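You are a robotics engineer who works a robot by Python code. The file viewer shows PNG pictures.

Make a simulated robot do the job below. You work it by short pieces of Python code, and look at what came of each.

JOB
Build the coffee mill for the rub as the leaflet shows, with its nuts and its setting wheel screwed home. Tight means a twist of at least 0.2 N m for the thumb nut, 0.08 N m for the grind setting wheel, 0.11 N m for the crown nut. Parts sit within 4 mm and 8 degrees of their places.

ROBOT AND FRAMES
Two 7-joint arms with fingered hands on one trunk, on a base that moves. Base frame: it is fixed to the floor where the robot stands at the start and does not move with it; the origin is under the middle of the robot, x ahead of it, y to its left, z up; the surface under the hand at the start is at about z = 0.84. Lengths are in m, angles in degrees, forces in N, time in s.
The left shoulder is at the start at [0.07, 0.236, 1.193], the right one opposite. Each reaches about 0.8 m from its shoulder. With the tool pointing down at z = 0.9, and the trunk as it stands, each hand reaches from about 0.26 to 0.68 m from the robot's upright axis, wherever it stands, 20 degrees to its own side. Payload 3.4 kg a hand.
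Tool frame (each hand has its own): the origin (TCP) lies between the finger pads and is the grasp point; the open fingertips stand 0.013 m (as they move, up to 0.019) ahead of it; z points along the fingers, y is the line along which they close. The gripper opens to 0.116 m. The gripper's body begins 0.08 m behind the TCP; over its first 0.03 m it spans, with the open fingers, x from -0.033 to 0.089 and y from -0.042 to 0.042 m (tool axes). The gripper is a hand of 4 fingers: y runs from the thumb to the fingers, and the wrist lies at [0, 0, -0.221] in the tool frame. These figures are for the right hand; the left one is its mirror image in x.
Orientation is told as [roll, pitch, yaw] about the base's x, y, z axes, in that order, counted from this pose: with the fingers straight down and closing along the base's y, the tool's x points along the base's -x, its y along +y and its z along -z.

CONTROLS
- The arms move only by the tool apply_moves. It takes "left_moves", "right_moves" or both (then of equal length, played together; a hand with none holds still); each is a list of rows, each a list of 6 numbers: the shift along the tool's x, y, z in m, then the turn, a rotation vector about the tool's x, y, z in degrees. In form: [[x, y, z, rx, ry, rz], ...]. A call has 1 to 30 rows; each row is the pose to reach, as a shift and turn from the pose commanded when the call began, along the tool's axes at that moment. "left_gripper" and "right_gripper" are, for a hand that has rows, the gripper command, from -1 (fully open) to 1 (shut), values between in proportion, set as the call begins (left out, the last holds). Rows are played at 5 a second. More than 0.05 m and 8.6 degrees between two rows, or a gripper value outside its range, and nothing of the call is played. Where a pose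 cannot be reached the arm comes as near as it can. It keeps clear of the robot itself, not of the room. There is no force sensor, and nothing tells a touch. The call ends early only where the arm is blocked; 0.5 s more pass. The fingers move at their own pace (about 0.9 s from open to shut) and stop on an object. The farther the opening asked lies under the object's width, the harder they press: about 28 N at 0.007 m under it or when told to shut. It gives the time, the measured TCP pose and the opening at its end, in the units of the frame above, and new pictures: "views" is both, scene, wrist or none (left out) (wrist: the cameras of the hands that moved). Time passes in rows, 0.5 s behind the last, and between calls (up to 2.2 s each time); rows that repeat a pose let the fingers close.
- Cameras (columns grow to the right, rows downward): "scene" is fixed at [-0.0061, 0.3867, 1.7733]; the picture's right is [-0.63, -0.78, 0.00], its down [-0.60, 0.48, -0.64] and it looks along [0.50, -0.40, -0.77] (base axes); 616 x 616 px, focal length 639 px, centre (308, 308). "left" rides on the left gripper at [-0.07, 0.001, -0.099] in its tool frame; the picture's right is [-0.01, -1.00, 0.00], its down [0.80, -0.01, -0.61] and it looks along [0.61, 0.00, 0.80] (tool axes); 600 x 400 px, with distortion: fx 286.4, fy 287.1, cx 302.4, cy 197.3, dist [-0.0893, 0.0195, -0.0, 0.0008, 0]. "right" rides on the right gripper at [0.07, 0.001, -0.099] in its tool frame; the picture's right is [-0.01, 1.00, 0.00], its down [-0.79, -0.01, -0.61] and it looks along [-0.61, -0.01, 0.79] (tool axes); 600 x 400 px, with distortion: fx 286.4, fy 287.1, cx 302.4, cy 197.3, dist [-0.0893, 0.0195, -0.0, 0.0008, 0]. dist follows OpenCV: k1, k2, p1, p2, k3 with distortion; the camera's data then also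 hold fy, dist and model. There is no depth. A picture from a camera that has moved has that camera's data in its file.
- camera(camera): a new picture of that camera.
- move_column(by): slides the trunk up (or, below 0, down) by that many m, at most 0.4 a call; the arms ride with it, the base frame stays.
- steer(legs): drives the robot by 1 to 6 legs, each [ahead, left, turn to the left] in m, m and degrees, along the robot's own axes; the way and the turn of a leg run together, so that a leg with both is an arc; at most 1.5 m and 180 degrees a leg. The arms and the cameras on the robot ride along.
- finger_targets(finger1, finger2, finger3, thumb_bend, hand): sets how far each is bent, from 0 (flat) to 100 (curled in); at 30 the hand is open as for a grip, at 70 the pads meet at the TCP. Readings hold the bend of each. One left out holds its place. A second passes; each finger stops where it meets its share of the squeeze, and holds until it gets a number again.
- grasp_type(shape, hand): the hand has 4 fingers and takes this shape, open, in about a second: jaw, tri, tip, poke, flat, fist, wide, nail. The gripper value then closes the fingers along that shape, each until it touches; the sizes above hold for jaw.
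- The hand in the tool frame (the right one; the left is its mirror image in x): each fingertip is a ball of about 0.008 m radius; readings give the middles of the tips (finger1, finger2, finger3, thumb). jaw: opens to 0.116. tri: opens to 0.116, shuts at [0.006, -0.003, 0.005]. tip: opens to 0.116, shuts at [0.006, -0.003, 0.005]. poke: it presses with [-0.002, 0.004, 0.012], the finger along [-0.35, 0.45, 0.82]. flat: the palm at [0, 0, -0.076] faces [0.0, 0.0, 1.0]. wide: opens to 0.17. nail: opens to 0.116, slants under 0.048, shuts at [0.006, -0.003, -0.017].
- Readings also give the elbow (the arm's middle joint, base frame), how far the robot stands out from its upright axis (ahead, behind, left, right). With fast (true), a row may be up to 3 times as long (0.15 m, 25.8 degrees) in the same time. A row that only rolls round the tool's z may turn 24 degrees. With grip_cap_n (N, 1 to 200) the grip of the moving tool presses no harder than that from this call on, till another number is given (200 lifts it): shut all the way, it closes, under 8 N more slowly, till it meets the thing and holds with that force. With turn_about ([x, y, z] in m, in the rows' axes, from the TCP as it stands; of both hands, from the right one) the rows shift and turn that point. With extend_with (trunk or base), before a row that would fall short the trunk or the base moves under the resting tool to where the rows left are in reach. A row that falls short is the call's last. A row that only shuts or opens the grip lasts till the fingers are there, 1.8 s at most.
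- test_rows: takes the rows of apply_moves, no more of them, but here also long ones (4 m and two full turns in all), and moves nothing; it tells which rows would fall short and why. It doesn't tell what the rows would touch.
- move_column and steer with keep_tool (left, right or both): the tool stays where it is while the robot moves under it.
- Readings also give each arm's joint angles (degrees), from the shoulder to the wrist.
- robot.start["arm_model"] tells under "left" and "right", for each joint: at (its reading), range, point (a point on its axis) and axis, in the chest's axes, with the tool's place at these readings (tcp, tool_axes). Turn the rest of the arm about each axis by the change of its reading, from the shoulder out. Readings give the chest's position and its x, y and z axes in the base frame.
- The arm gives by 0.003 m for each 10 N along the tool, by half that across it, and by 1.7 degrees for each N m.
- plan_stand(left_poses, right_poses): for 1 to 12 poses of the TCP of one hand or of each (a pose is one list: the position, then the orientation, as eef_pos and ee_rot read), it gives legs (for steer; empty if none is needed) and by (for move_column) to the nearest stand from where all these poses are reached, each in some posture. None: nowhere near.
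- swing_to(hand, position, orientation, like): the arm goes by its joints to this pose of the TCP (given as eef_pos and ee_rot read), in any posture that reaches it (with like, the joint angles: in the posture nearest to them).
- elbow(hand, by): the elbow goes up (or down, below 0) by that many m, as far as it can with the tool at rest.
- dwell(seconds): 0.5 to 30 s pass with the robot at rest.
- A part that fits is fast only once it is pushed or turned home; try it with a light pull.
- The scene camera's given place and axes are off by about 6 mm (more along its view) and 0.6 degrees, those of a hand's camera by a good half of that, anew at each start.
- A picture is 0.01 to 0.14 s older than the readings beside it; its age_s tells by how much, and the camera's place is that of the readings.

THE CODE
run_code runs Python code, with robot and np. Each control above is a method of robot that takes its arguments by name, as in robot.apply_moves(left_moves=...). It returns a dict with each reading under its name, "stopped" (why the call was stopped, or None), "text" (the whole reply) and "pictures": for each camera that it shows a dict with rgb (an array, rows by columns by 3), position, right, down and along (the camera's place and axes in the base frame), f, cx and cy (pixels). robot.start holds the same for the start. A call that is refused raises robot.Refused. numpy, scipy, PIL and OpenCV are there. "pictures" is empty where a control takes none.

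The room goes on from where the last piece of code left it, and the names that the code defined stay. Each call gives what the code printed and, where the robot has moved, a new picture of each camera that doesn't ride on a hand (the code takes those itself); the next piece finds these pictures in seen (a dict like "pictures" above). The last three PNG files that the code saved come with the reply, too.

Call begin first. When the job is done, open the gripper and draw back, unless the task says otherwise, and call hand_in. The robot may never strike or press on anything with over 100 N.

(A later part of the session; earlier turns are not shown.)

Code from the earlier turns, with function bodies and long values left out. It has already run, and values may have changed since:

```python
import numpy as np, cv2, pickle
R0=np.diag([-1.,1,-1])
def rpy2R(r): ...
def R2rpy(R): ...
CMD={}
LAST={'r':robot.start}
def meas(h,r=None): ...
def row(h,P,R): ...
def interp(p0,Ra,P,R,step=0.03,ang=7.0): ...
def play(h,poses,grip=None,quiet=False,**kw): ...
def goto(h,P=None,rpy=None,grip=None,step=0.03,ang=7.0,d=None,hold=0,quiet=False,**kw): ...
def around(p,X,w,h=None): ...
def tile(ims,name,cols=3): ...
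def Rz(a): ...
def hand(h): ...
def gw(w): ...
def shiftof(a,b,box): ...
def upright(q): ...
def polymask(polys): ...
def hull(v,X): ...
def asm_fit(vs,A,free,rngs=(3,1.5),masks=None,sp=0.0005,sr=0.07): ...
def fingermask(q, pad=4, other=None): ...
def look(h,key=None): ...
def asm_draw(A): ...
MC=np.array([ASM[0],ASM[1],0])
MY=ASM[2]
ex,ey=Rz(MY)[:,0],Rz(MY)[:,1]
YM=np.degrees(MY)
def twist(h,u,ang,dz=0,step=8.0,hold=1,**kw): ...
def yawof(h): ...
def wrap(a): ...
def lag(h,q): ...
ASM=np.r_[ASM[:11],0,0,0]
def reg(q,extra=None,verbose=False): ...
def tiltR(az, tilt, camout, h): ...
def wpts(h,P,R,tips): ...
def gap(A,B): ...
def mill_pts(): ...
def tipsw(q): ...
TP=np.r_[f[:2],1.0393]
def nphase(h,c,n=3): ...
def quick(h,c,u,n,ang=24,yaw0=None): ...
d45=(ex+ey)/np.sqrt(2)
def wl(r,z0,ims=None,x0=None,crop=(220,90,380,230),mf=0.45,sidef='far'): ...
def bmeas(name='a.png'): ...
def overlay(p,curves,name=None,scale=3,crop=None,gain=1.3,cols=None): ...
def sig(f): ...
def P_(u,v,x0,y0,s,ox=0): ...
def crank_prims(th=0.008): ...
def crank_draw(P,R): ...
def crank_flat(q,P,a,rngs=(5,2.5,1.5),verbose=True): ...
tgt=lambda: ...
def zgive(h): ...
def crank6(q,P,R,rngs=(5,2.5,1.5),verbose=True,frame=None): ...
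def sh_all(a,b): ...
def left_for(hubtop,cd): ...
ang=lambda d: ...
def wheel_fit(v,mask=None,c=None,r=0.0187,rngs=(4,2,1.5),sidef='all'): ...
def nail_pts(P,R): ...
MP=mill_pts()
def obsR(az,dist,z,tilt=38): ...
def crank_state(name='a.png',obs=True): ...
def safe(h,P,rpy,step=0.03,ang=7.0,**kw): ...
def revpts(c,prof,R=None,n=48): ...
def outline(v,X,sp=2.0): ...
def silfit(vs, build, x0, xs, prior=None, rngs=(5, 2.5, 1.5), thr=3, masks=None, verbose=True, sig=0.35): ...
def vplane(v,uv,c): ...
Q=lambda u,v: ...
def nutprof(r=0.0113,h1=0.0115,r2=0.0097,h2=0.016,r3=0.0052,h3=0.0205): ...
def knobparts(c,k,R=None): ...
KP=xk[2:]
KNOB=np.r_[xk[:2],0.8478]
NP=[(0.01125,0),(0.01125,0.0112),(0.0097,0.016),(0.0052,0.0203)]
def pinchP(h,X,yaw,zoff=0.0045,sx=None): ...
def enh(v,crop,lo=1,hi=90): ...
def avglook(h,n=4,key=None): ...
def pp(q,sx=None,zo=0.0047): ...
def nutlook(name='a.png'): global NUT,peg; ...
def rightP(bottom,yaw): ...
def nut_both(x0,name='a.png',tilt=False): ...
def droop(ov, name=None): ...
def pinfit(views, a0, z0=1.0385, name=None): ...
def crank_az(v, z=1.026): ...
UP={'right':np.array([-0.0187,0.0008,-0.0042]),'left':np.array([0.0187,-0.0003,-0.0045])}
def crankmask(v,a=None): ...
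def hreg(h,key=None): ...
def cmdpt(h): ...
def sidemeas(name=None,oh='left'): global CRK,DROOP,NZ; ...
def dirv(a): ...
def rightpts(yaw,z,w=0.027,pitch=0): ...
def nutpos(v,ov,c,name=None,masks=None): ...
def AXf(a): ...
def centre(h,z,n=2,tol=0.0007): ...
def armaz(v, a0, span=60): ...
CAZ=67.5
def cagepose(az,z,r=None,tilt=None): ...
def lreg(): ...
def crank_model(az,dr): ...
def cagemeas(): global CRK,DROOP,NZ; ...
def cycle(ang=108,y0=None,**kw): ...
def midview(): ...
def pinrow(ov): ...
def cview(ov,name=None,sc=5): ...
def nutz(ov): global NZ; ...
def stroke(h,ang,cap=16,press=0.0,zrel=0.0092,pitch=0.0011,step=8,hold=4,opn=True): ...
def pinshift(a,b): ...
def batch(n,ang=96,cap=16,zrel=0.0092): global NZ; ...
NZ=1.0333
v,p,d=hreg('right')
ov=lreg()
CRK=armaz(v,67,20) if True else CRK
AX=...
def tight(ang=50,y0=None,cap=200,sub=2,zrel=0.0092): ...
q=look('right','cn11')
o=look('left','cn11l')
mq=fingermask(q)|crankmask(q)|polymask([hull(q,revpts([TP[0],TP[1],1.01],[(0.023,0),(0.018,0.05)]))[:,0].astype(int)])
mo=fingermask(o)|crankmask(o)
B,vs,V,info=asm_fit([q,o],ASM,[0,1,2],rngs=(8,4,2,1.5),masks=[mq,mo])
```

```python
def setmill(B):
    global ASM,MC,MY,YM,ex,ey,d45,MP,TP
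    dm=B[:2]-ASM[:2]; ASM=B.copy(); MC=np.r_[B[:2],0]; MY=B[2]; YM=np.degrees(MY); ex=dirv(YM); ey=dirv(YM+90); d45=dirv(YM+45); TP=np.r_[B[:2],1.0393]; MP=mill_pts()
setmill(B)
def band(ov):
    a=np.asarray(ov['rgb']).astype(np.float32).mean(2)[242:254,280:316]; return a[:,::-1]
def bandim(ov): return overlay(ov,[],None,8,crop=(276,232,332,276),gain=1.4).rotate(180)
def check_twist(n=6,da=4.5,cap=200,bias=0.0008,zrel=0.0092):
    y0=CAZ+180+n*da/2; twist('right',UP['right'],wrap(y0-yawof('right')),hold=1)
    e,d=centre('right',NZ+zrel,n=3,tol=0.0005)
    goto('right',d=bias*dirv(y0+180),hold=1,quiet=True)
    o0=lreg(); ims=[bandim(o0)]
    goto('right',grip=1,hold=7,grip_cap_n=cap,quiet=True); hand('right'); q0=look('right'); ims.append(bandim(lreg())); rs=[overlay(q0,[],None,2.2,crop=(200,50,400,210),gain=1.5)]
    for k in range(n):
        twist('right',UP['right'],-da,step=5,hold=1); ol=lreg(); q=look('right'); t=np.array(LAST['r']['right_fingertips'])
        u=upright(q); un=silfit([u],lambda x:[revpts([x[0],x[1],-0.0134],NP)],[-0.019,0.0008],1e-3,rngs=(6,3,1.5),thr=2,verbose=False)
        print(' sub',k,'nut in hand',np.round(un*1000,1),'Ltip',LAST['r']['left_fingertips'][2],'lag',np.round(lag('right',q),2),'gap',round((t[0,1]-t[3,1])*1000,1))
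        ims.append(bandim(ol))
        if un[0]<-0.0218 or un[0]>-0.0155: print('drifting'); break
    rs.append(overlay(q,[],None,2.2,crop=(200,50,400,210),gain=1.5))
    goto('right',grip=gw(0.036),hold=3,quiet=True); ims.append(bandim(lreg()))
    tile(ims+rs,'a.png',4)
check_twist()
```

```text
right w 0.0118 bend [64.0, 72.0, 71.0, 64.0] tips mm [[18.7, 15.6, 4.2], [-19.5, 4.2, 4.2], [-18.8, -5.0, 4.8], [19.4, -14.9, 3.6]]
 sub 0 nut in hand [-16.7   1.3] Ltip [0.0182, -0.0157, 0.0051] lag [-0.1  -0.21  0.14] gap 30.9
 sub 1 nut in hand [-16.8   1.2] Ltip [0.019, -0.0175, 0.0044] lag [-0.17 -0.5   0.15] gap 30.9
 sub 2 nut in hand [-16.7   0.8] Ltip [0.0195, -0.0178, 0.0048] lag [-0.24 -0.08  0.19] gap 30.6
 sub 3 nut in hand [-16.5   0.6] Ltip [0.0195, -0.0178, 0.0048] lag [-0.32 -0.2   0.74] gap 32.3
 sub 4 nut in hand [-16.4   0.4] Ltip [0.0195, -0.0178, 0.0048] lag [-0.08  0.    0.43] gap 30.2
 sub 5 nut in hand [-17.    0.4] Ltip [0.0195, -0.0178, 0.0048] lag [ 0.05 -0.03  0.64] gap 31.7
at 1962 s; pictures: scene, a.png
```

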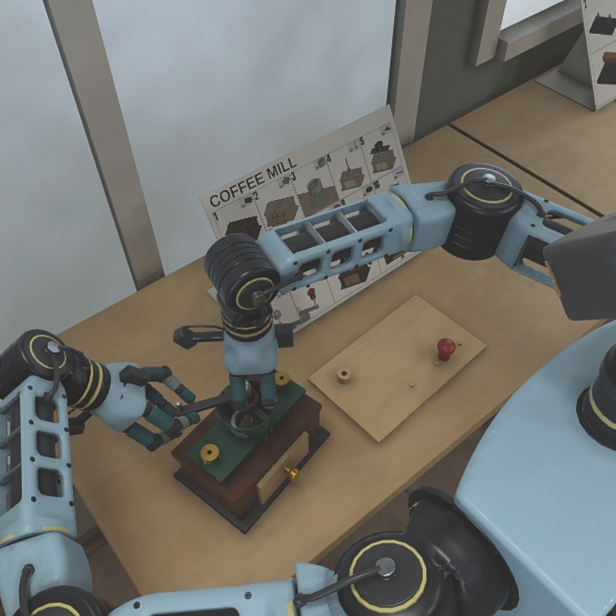

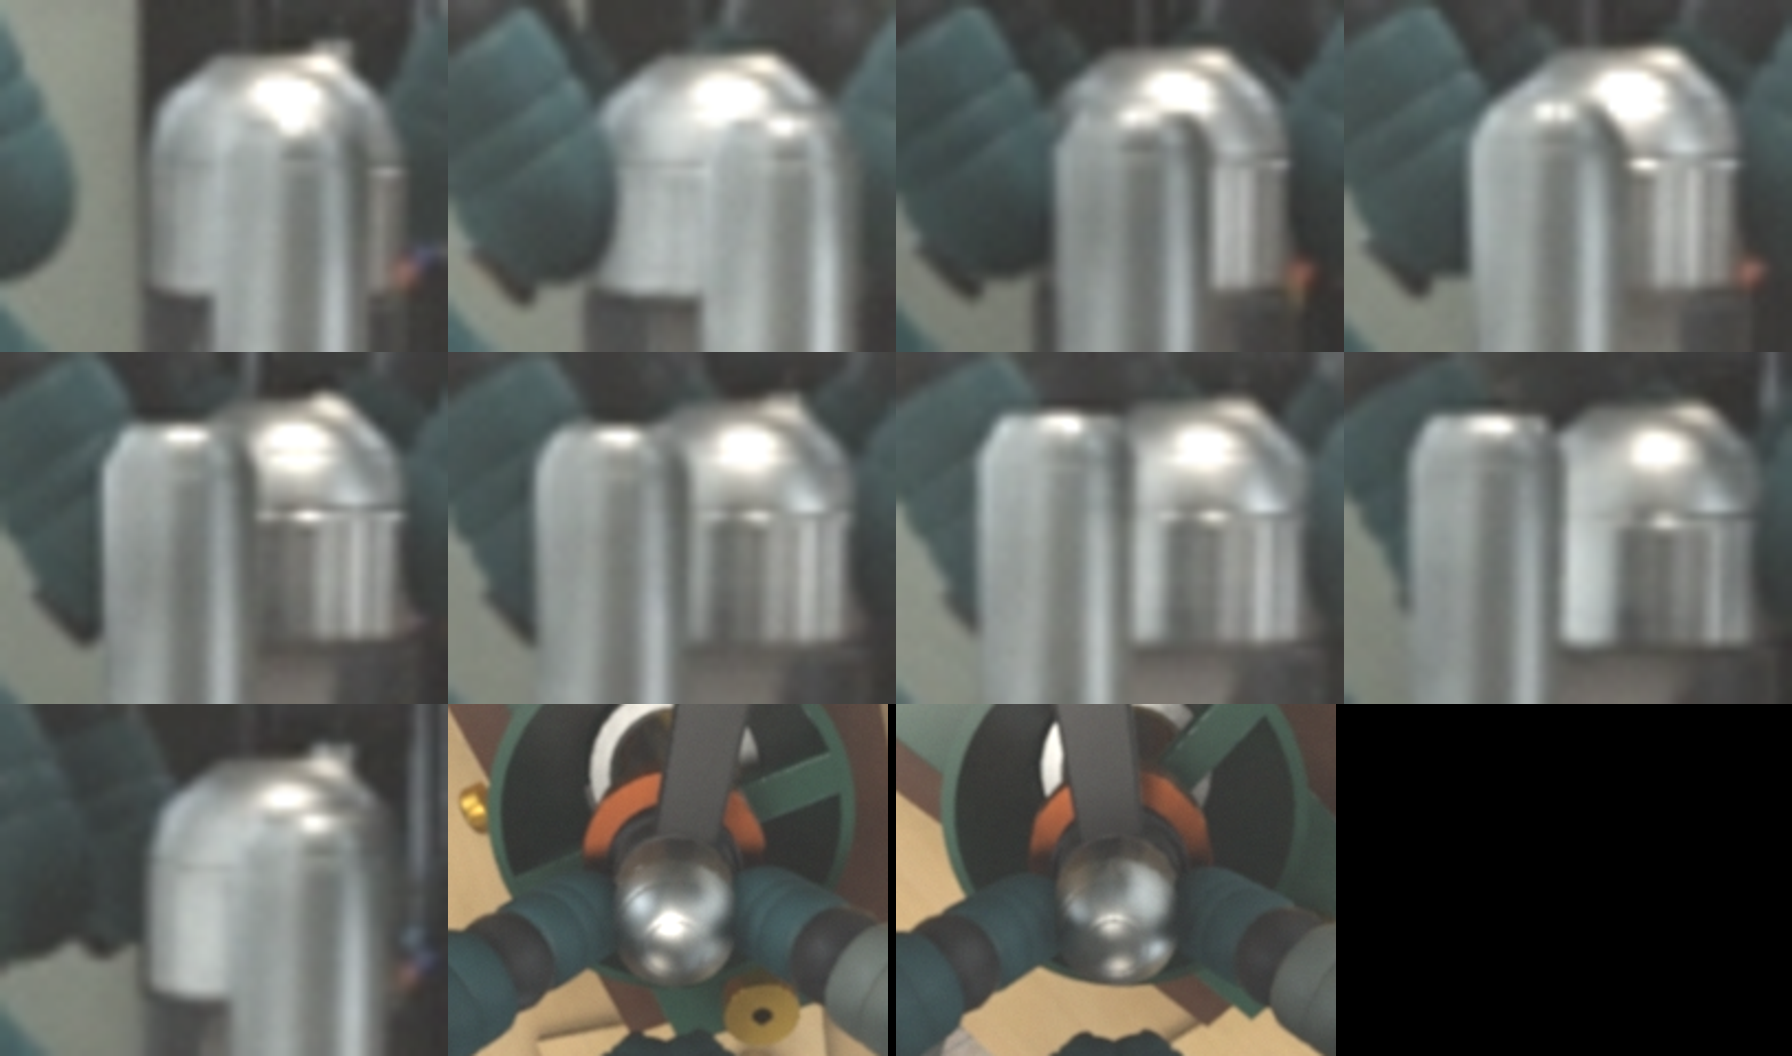

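```python
goto('left',grip=gw(0.06),hold=3,quiet=True)
p,R=CMD['left']; ok=safe('left',p+0.045*dirv(CAZ)+[0,0,0.045],R,step=0.012,hold=1)
o=look('left','cn12l'); ov=reg(o,extra=crankmask(o),verbose=True)
overlay(ov,[asm_draw(ASM)],None,3,gain=1.3).rotate(180).save('a.png')
def extra_pts(az):
    c=np.r_[MC[:2],0]; P=[c+[0,0,z] for z in(1.012,1.025,1.04,1.045)]+[c+r*dirv(az)+[0,0,1.028] for r in np.linspace(0.01,0.09,12)]+[c+0.088*dirv(az)+[0,0,z] for z in(1.036,1.042,1.048)]
    return np.array(P),np.array([0.019,0.015,0.012,0.011]+[0.008]*12+[0.004]*3),np.array(['top']*4+['arm']*12+['pin']*3)
FAZ=(YM+270)%360; PIN=np.r_[MC[:2],0]+0.089*dirv(FAZ); print(FAZ,PIN)
jt=[[0.019,0.066,0.005],[-0.019,0.066,0.005],[-0.019,-0.066,0.005],[0.019,-0.066,0.005]]
for az in (25,35,45):
  for dist in (0.085,0.10):
    R,_=tiltR(az,38,True,'left'); P=PIN+dist*dirv(az)+[0,0,1.04]; B=wpts('left',P,R,jt)
    gs=[]
    for yaw in (100,130,190,280):
        Rr=rpy2R([0,0,yaw]); Pr=PIN+[0,0,1.062]-Rr@R0@UP['right']; gs.append(round(gap(wpts('right',Pr,Rr,[[0.019,.03,0.005],[-0.019,.03,0.005],[-0.019,-.03,0.005],[0.019,-.03,0.005]]),B)[0],3))
    print(az,dist,'mill',round(gap(B,MP)[0],3),round(gap(B,extra_pts(FAZ))[0],3),'right',np.array(gs),robot.test_rows(left_moves=[row('left',P,R)])['text'][:60])
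```

```text
left t 1965.1 pos [0.4754 0.2788 1.0649] rot [0.0, 39.5, 67.6] dp_mm [ 4.1 -0.7  3.1] drot [ 0.5 -0.2  0.1] w 0.0597 q [76.8, 58.5, -67.5, 75.3, -59.6, 101.7, -0.3]
  reg left [ 0.77 -1.28  0.2 ] [-0.01 -0.04  0.04] (109, np.float64(0.21))
282.4575429006035 [0.4457 0.0676 0.    ]
25 0.085 mill 0.036 0.032 right [0.026 0.034 0.052 0.036] left hand would fall short: row 1 (row 1: joint 6 at its end
25 0.1 mill 0.044 0.046 right [0.039 0.047 0.065 0.048] left hand would fall short: row 1 (row 1: joint 6 at its end
35 0.085 mill 0.025 0.017 right [0.029 0.029 0.049 0.039] every row is in reach
left fingertips at the last pose, as n
35 0.1 mill 0.036 0.031 right [0.041 0.042 0.061 0.052] every row is in reach
left fingertips at the last pose, as n
45 0.085 mill 0.016 0.002 right [0.034 0.026 0.044 0.04 ] every row is in reach
left fingertips at the last pose, as n
45 0.1 mill 0.024 0.016 right [0.046 0.039 0.057 0.052] every row is in reach
left fingertips at the last pose, as n
at 1965 s; pictures: scene, a.png
```

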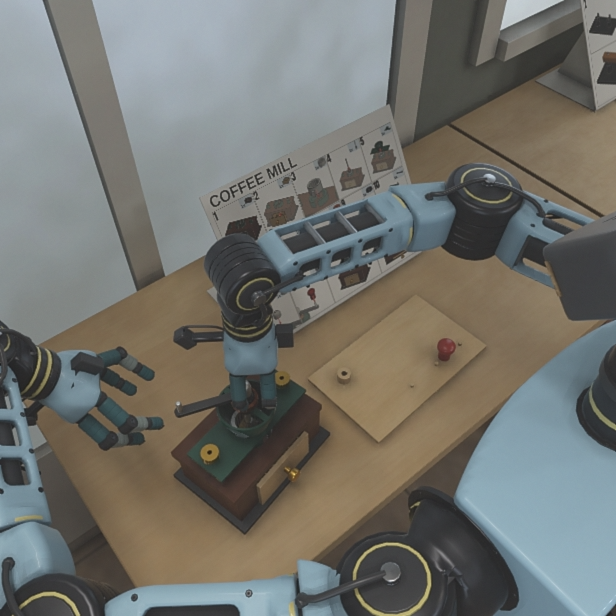

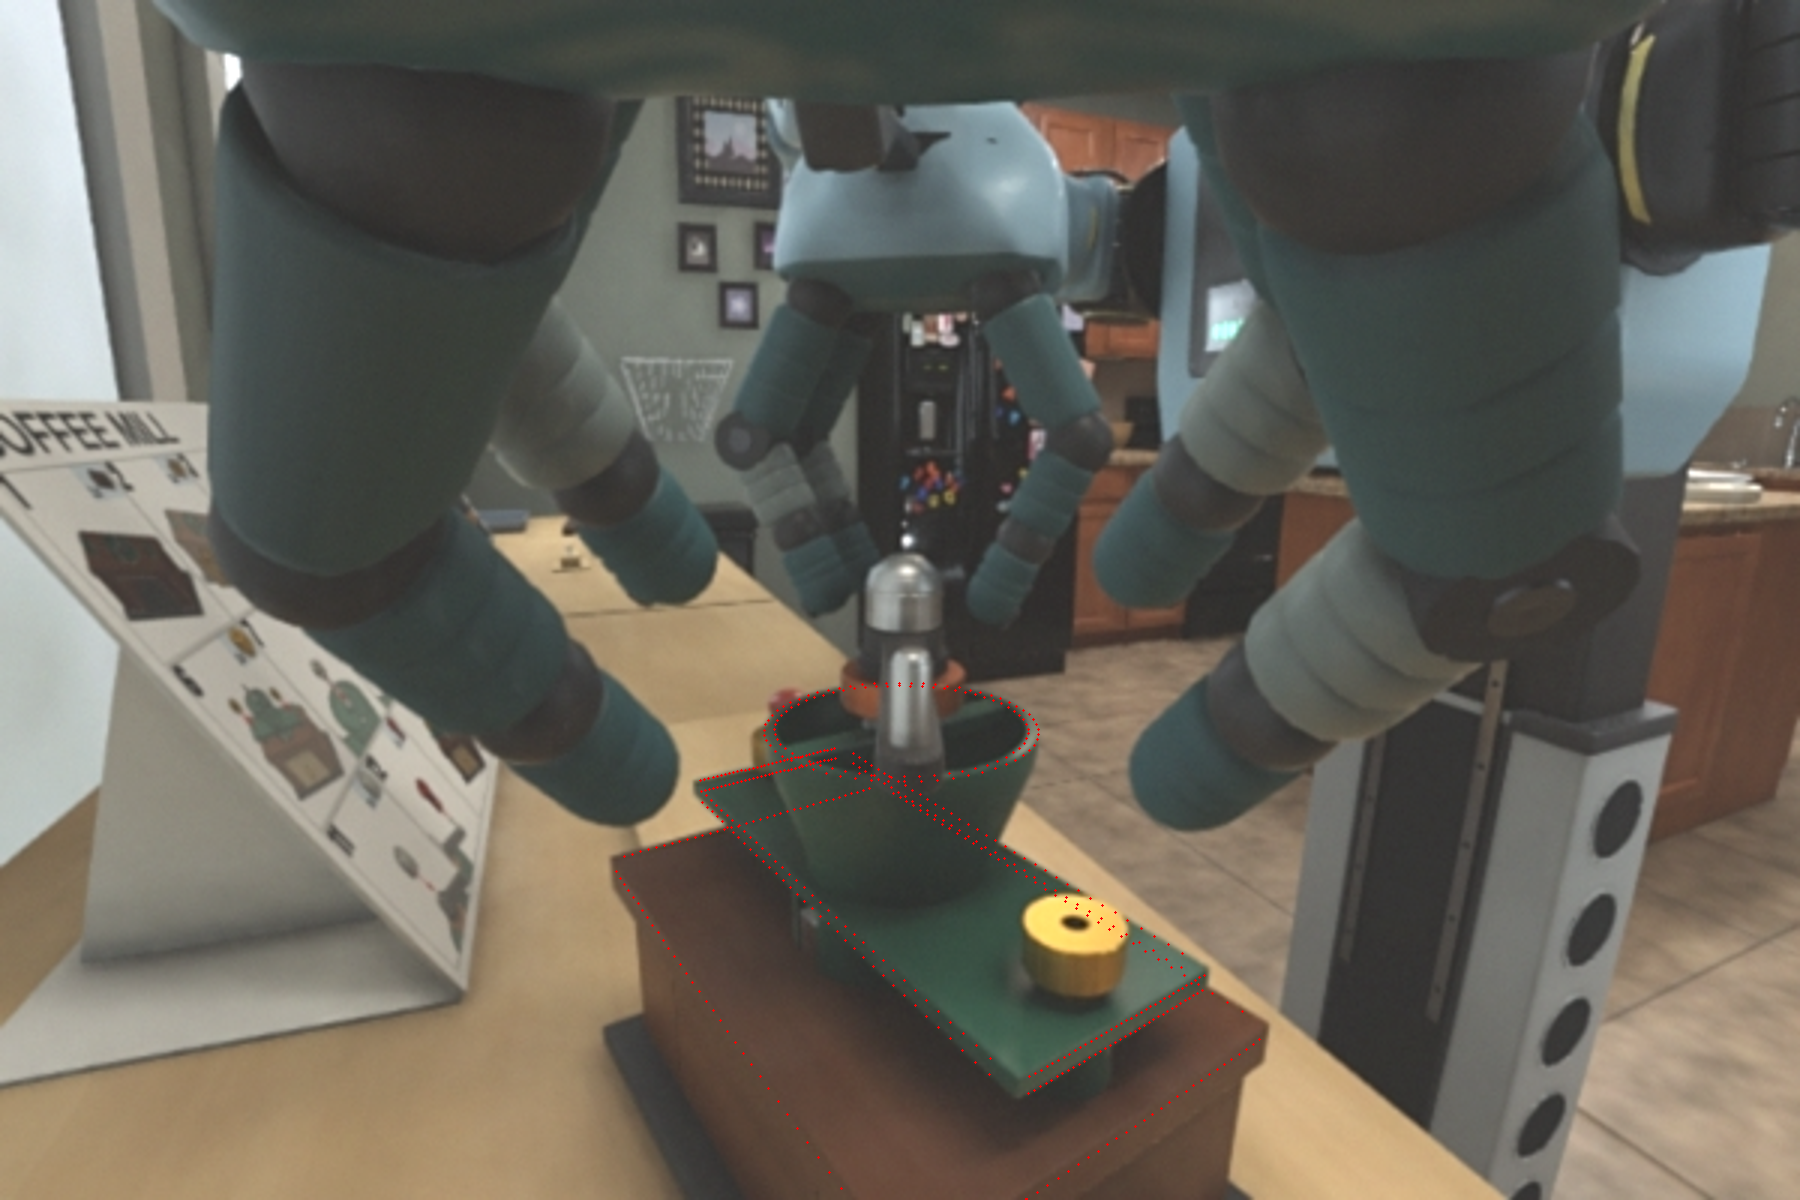

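```python
twist('right',UP['right'],wrap(247-yawof('right')),hold=1)
v,p,d=hreg('right'); DROOP=0.8; CRK=armaz(v,67,20); print('crank',CRK)
e,d=centre('right',NZ+0.0095,n=3); print(e,d)
if not LAST['bad']:
    goto('right',grip=1,hold=6,grip_cap_n=10,quiet=True); hand('right')
    dA=(FAZ-CRK)%360-360; print(dA)
    p,R=CMD['right']; c0=cmdpt('right'); n=30
    ps=[]
    for k in range(1,n+1):
        s_=(1-np.cos(np.pi*k/n))/2; dR=Rz(np.radians(dA*s_)); c=c0+np.r_[0.7*(AXf(CRK+dA*s_)-AXf(CRK)),0]; ps.append((c+dR@(p-c0),dR@R))
    play('right',ps+[ps[-1]]*3)
    CRK=FAZ; v,p,d=hreg('right'); print('held',armaz(v,FAZ,20))
    goto('right',grip=gw(0.036),hold=4,quiet=True)
    v,p,d=hreg('right'); CRK=armaz(v,FAZ,20); print('free',CRK,d); overlay(v,[asm_draw(ASM)],'a.png',2.5,gain=1.4)
```

```text
crank 69.5
[ 0.0006 -0.      0.0006] [0.0009 0.001  0.0007]
  right w 0.0136 bend [64.0, 72.0, 71.0, 63.0] tips mm [[18.7, 17.0, 4.1], [-18.9, 3.7, 2.6], [-18.8, -7.0, 3.2], [17.9, -16.1, 4.7]]
-147.04245709939647
right t 1975.1 pos [0.4224 0.1722 1.0447] rot [0.0, -0.1, 100.2] dp_mm [ 2.5  0.2 -0.4] drot [0.1 0.  0.2] w 0.0129 q [97.8, -20.1, -90.3, 54.1, -82.4, 91.6, 64.1]
held 281.4575429006035
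free 280.9575429006035 [ 0.0011  0.0004 -0.0001]
at 1977 s; pictures: scene, a.png
```

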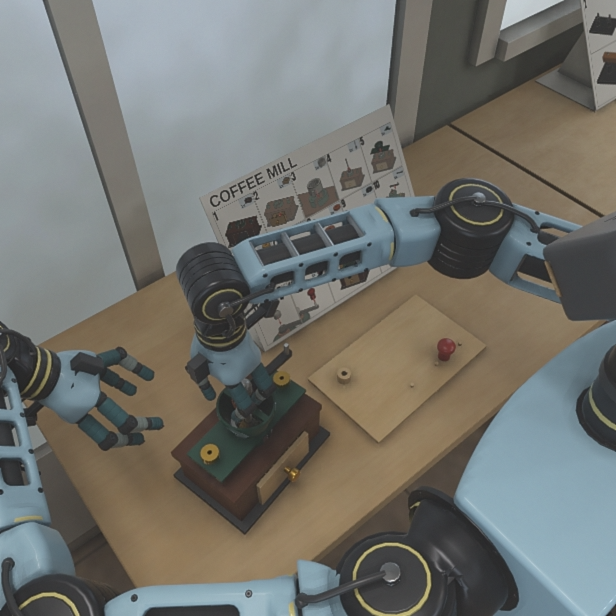

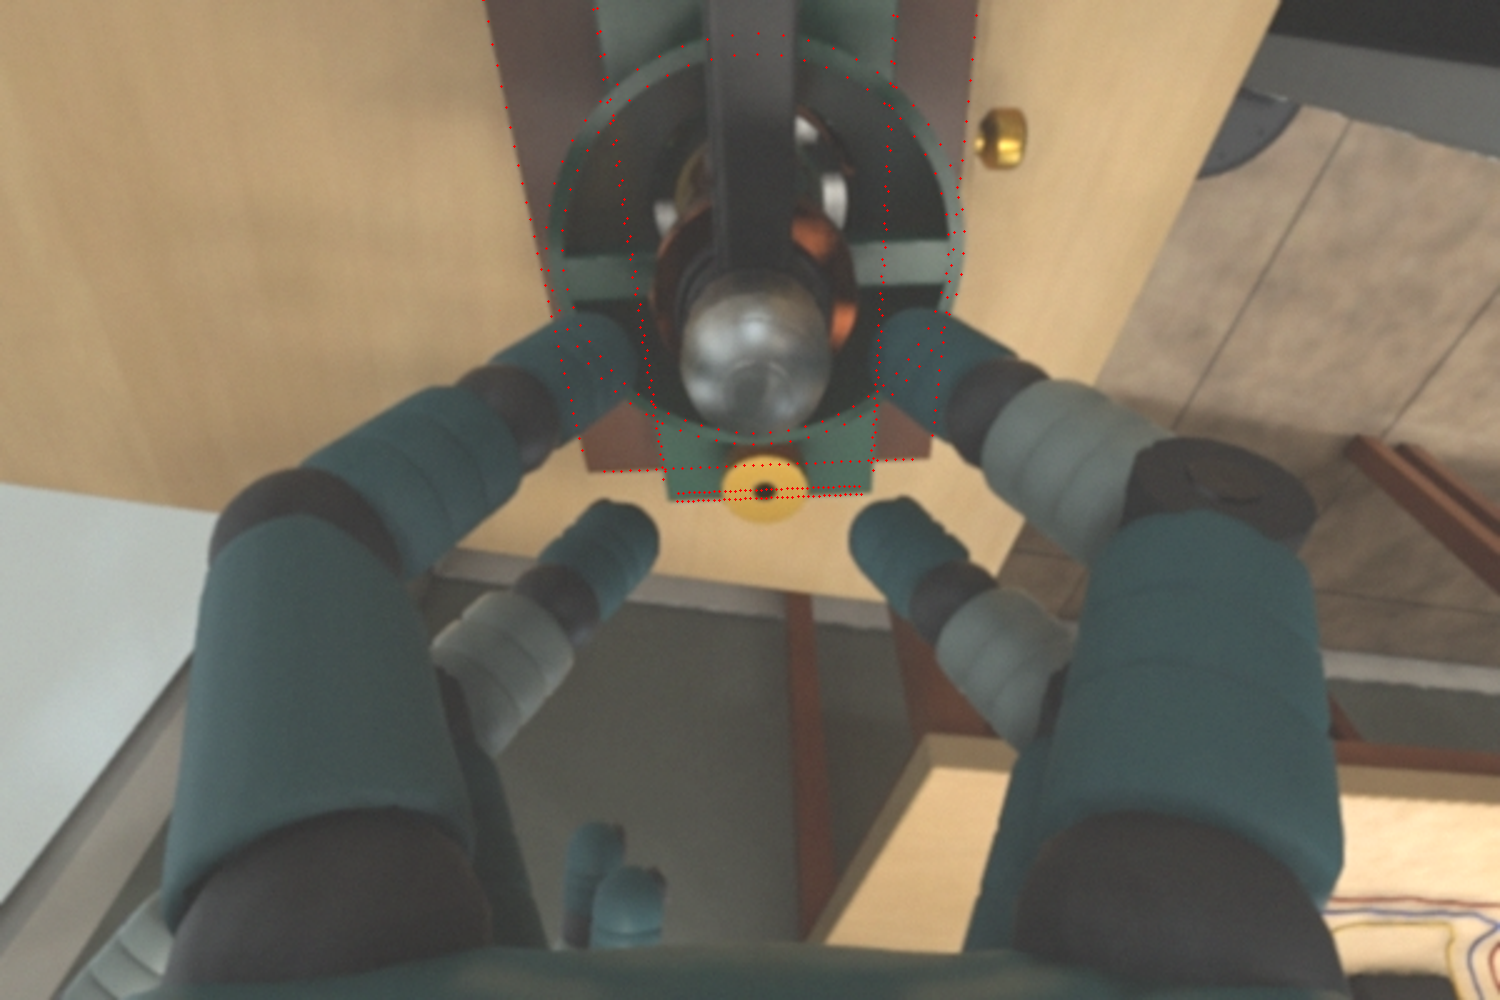

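```python
goto('right',d=[0,0,0.045],step=0.012,quiet=True)
YK=130
Rr=rpy2R([0,0,YK]); ok=safe('right',PIN+[0,0,1.085]-Rr@R0@UP['right'],Rr,step=0.02,hold=1)
R,_=tiltR(36,38,True,'left'); OBS_K=(PIN+0.10*dirv(36)+[0,0,1.035]-[0.004,0,0.002],R)
ok=ok and safe('left',[0.53,0.22,1.075],tiltR(50,32,True,'left')[0],grip=-1,quiet=True)
ok=ok and safe('left',OBS_K[0]+0.015*dirv(36)+[0,0,0.008],R,step=0.02,quiet=True)
ok=ok and safe('left',*OBS_K,step=0.012,hold=1)
q=look('right','kp0'); o=look('left','kp0l')
v=reg(q,extra=crankmask(q),verbose=True); ov=reg(o,extra=crankmask(o),verbose=True)
overlay(v,[asm_draw(ASM)]+[outline(v,X,3)[0] for X in crank_model(CRK,0.8)],'a.png',3,gain=1.4)
overlay(ov,[asm_draw(ASM)]+[outline(ov,X,3)[0] for X in crank_model(CRK,0.8)],None,3,gain=1.3).rotate(180).save('b.png')
```

```text
right t 1979.9 pos [0.4379 0.0826 1.0882] rot [-0.2, 0.0, 130.1] dp_mm [ 3.6  0.2 -1. ] drot [ 0.1 -0.2  0.1] w 0.0364 q [99.2, -0.4, -84.7, 75.0, -82.7, 97.1, 36.2]
NOT MOVED left hand would fall short: row 5 (row 5: joint 6 at its end (1 is at the shoulder); short by 0.008 m and 1.0 degrees; no clear posture reaches the last pose from here; it does with the base 0.1 m ahead and 0.0 to the left; it does with the tool turned by [-1.0, -14.0, 6.0] degrees about the base axes; with extend_with the robot looks for a place from which the rows are in reach)
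left fingertips at the last pose, as now bent (base frame): [[0.511, 0.195, 1.027], [0.487, 0.177, 1.05], [0.565, 0.071, 1.05], [0.589, 0.089, 1.028]]
  reg right [ 0.56 -0.28  0.38] [-0.01 -0.01  0.01] (92, np.float64(0.23))
  reg left [-0.9  0.  -0.4] [0.02 0.05 0.01] (153, np.float64(0.31))
at 1981 s; pictures: scene, a.png, b.png
```

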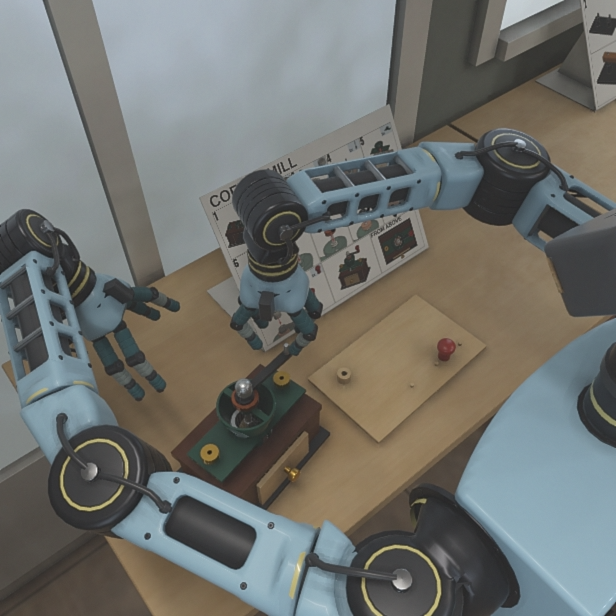

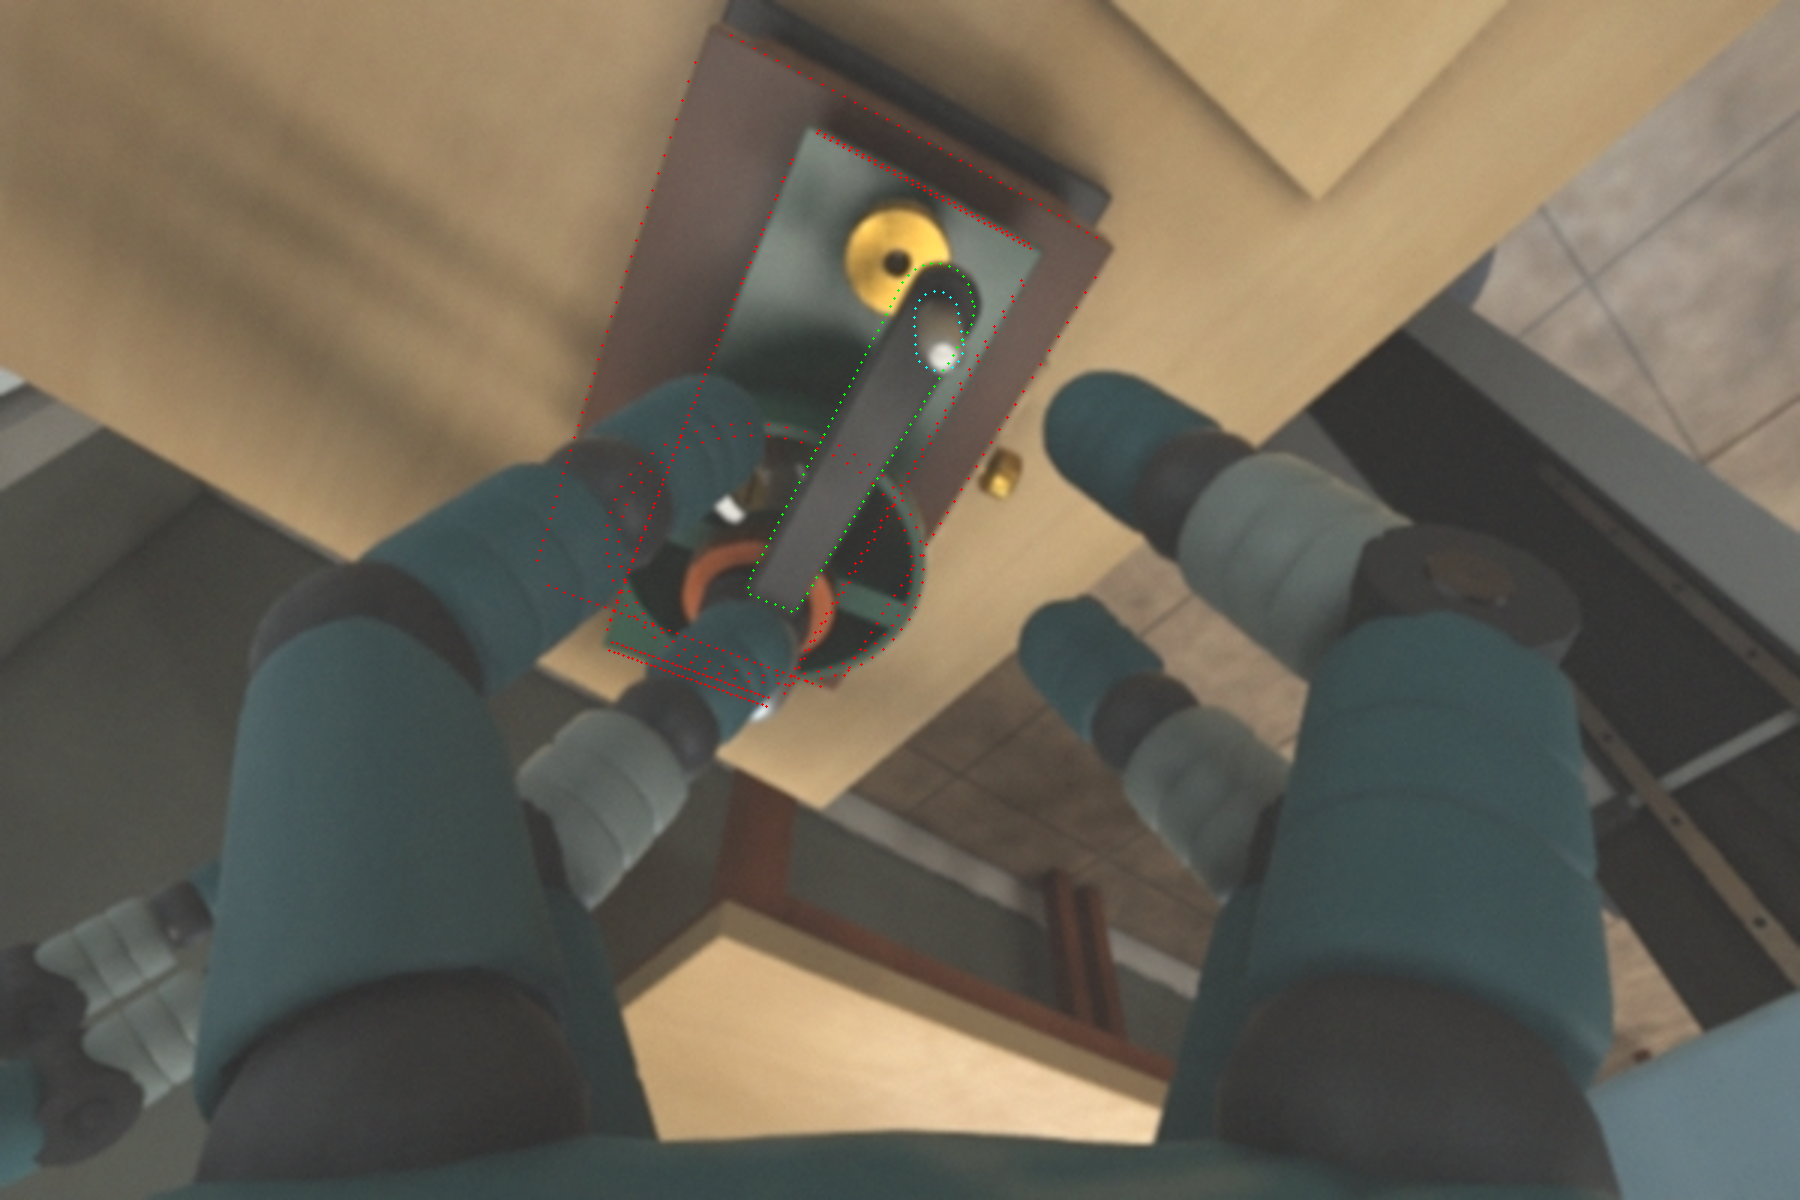

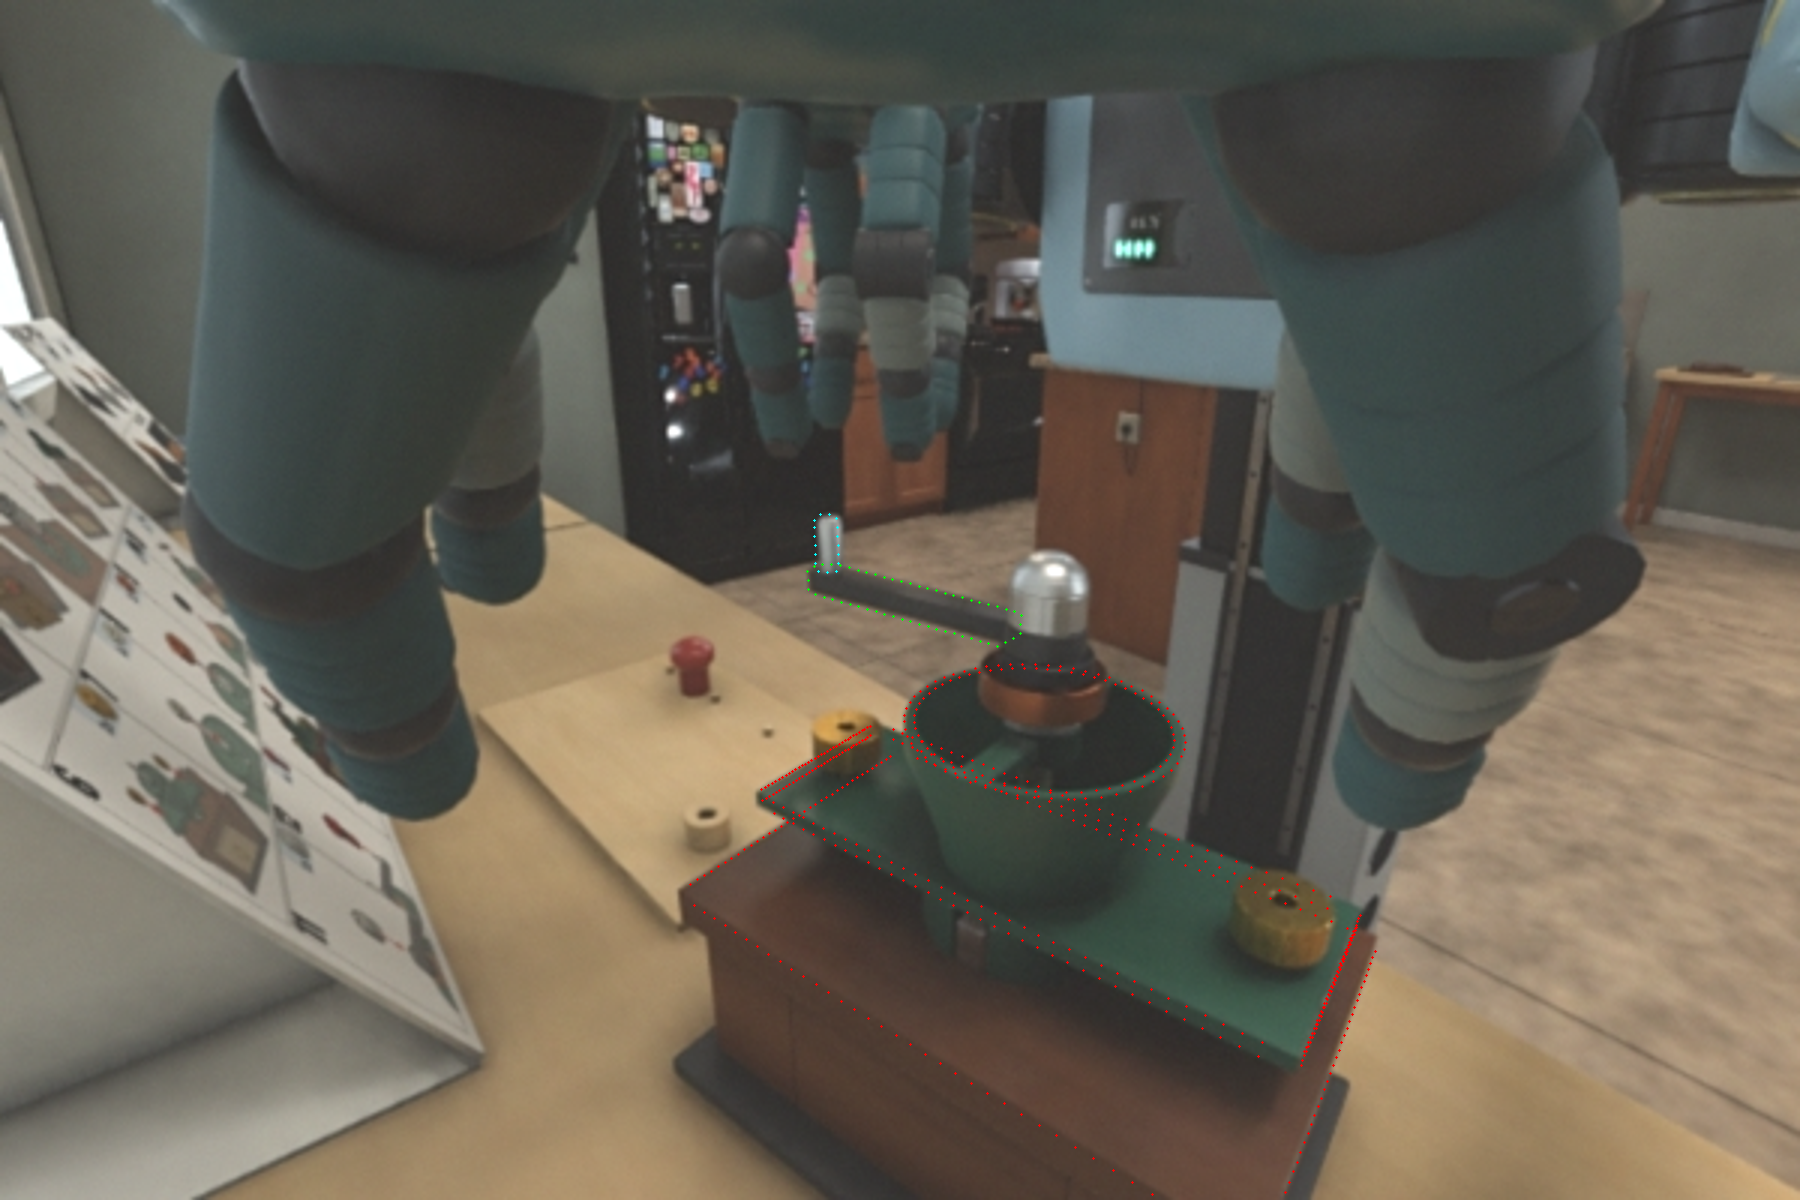

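```python
LAST['bad']=False
R,_=tiltR(36,31,True,'left'); P=PIN+0.10*dirv(36)+[0,0,1.03]; B=wpts('left',P,R,jt)
print(gap(B,MP),gap(B,extra_pts(FAZ)))
p0,Ra=CMD['left']; print(min(min(gap(wpts('left',a,b,jt),MP)[0],gap(wpts('left',a,b,jt),extra_pts(FAZ))[0]) for a,b in interp(p0,Ra,P,R,0.01,3)))
OBS_K=(P-[0.004,0,0.002],R)
ok=safe('left',*OBS_K,step=0.015,hold=1)
o=look('left','kp1l'); ov=reg(o,extra=crankmask(o),verbose=True)
PP=[(0.004,0),(0.004,0.0175),(0.003,0.019)]
pinm=lambda x:[revpts(x,PP,n=24)]
PB=silfit([v,ov],pinm,np.r_[AXf(CRK),1.031]+0.0878*dirv(CRK),1e-3,rngs=(3,2,1.5),thr=4,prior=[.002]*3); print(PB,ang(PB-MC)%360,np.linalg.norm((PB-MC)[:2]))
tile([overlay(w,[outline(w,pinm(PB)[0],2)[0]],None,10,crop=around(w,PB+[0,0,0.008],40,35),gain=1.5).rotate(r_) for w,r_ in((v,0),(ov,180))],'a.png',2)
overlay(ov,[asm_draw(ASM)],None,3,gain=1.3).rotate(180).save('b.png')
```

```text
(np.float64(0.0261368534524253), np.str_('f0'), np.str_('hopper')) (np.float64(0.02601288665198373), np.str_('f0'), np.str_('top'))
0.02601288665198382
left t 1983.2 pos [0.5285 0.1248 1.0286] rot [0.4, 30.7, 36.4] dp_mm [ 5.9 -1.6  0.6] drot [ 0.5 -0.   0.2] w 0.1151 q [84.0, 18.7, -75.6, 46.0, -74.9, 108.2, -22.0]
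  reg left [-0.63  0.25  0.25] [0.07 0.03 0.01] (105, np.float64(0.23))
  sil [0.4419 0.0678 1.0303] n 51 med 0.22
[0.4419 0.0678 1.0303] 280.0881285796243 0.08805025269349154
at 1983 s; pictures: scene, a.png, b.png
```

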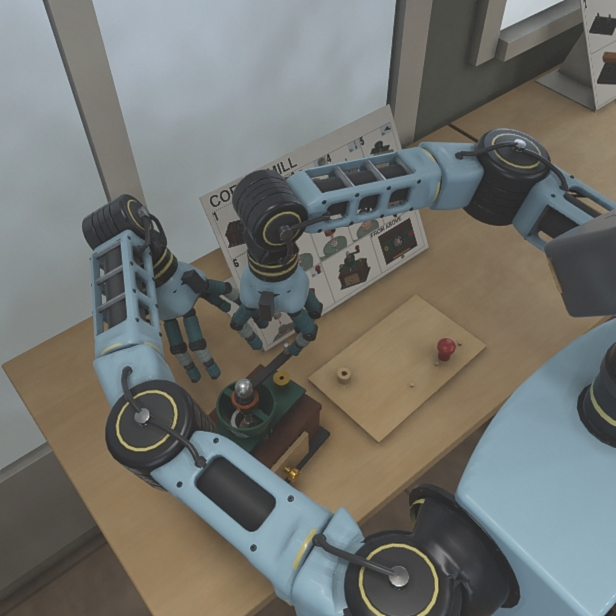

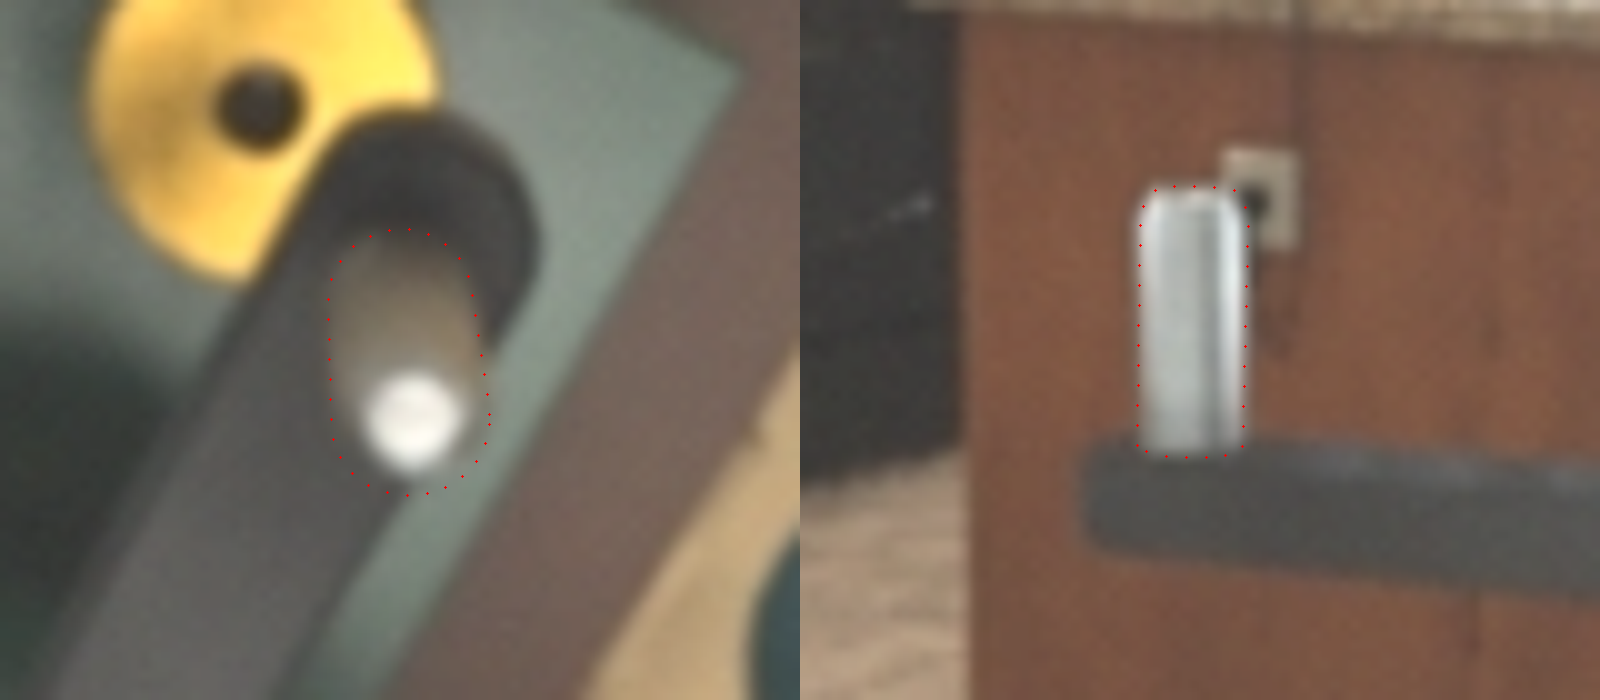

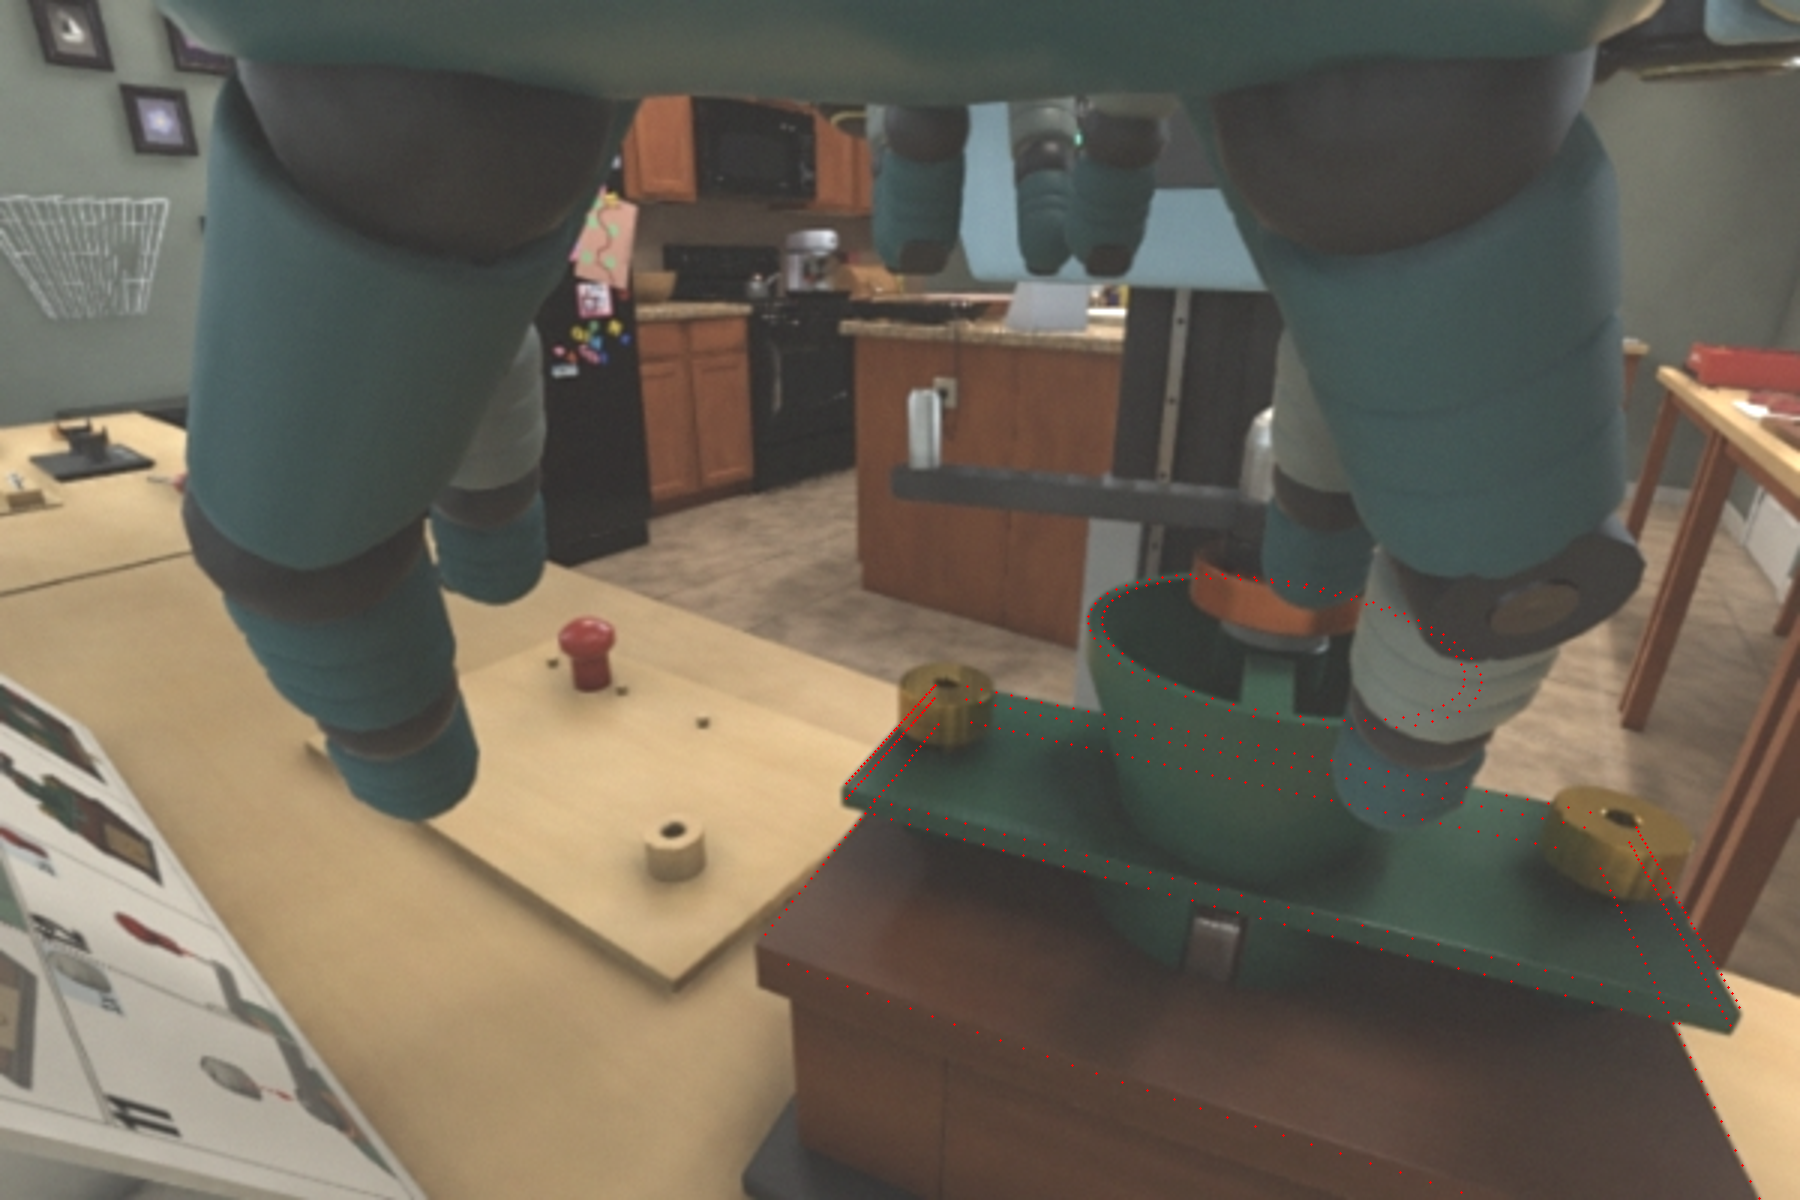

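```python
Rr=rpy2R([0,0,130])
ok=safe('right',[0.40,-0.05,1.09],Rr,quiet=True,grip=gw(0.052))
ok=ok and safe('right',KNOB+[0,0,0.11]-Rr@R0@UP['right'],Rr,quiet=True)
ok=ok and safe('right',KNOB+[-0.003,0,0.058]-Rr@R0@UP['right'],Rr,hold=1,step=0.02)
def knobtray(name='a.png'):
    global KNOB
    q=look('right','kn'); x=silfit([q],lambda x:knobparts([x[0],x[1],0.8478],KP),KNOB[:2],1e-3,masks=[fingermask(q,pad=0)],rngs=(7,3,1.5),verbose=False); KNOB=np.r_[x,0.8478]
    tp,tR=q['T']; p=tp+tR@R0@UP['right']; e=KNOB-p; print('knob',KNOB,'err mm',np.round(e*1000,1),'rpy',np.round(R2rpy(tR),2),'give',round(zgive('right'),1))
    overlay(q,[outline(q,X,3)[0] for X in knobparts(KNOB,KP)]+[tipsw(q)],name,4,crop=(140,20,460,290),gain=1.5); return q,e
q,e=knobtray()
```

```text
right t 1989.1 pos [ 0.3528 -0.205   0.9091] rot [-0.1, -0.1, 130.1] dp_mm [ 3.1  0.2 -0.9] drot [ 0.1 -0.   0.1] w 0.0518 q [77.6, 63.6, -96.3, 128.9, -105.6, 79.9, 27.0]
knob [ 0.365  -0.2197  0.8478] err mm [ -0.6   0.3 -57. ] rpy [ -0.1   -0.09 130.11] give -0.9
at 1989 s; pictures: scene, a.png
```

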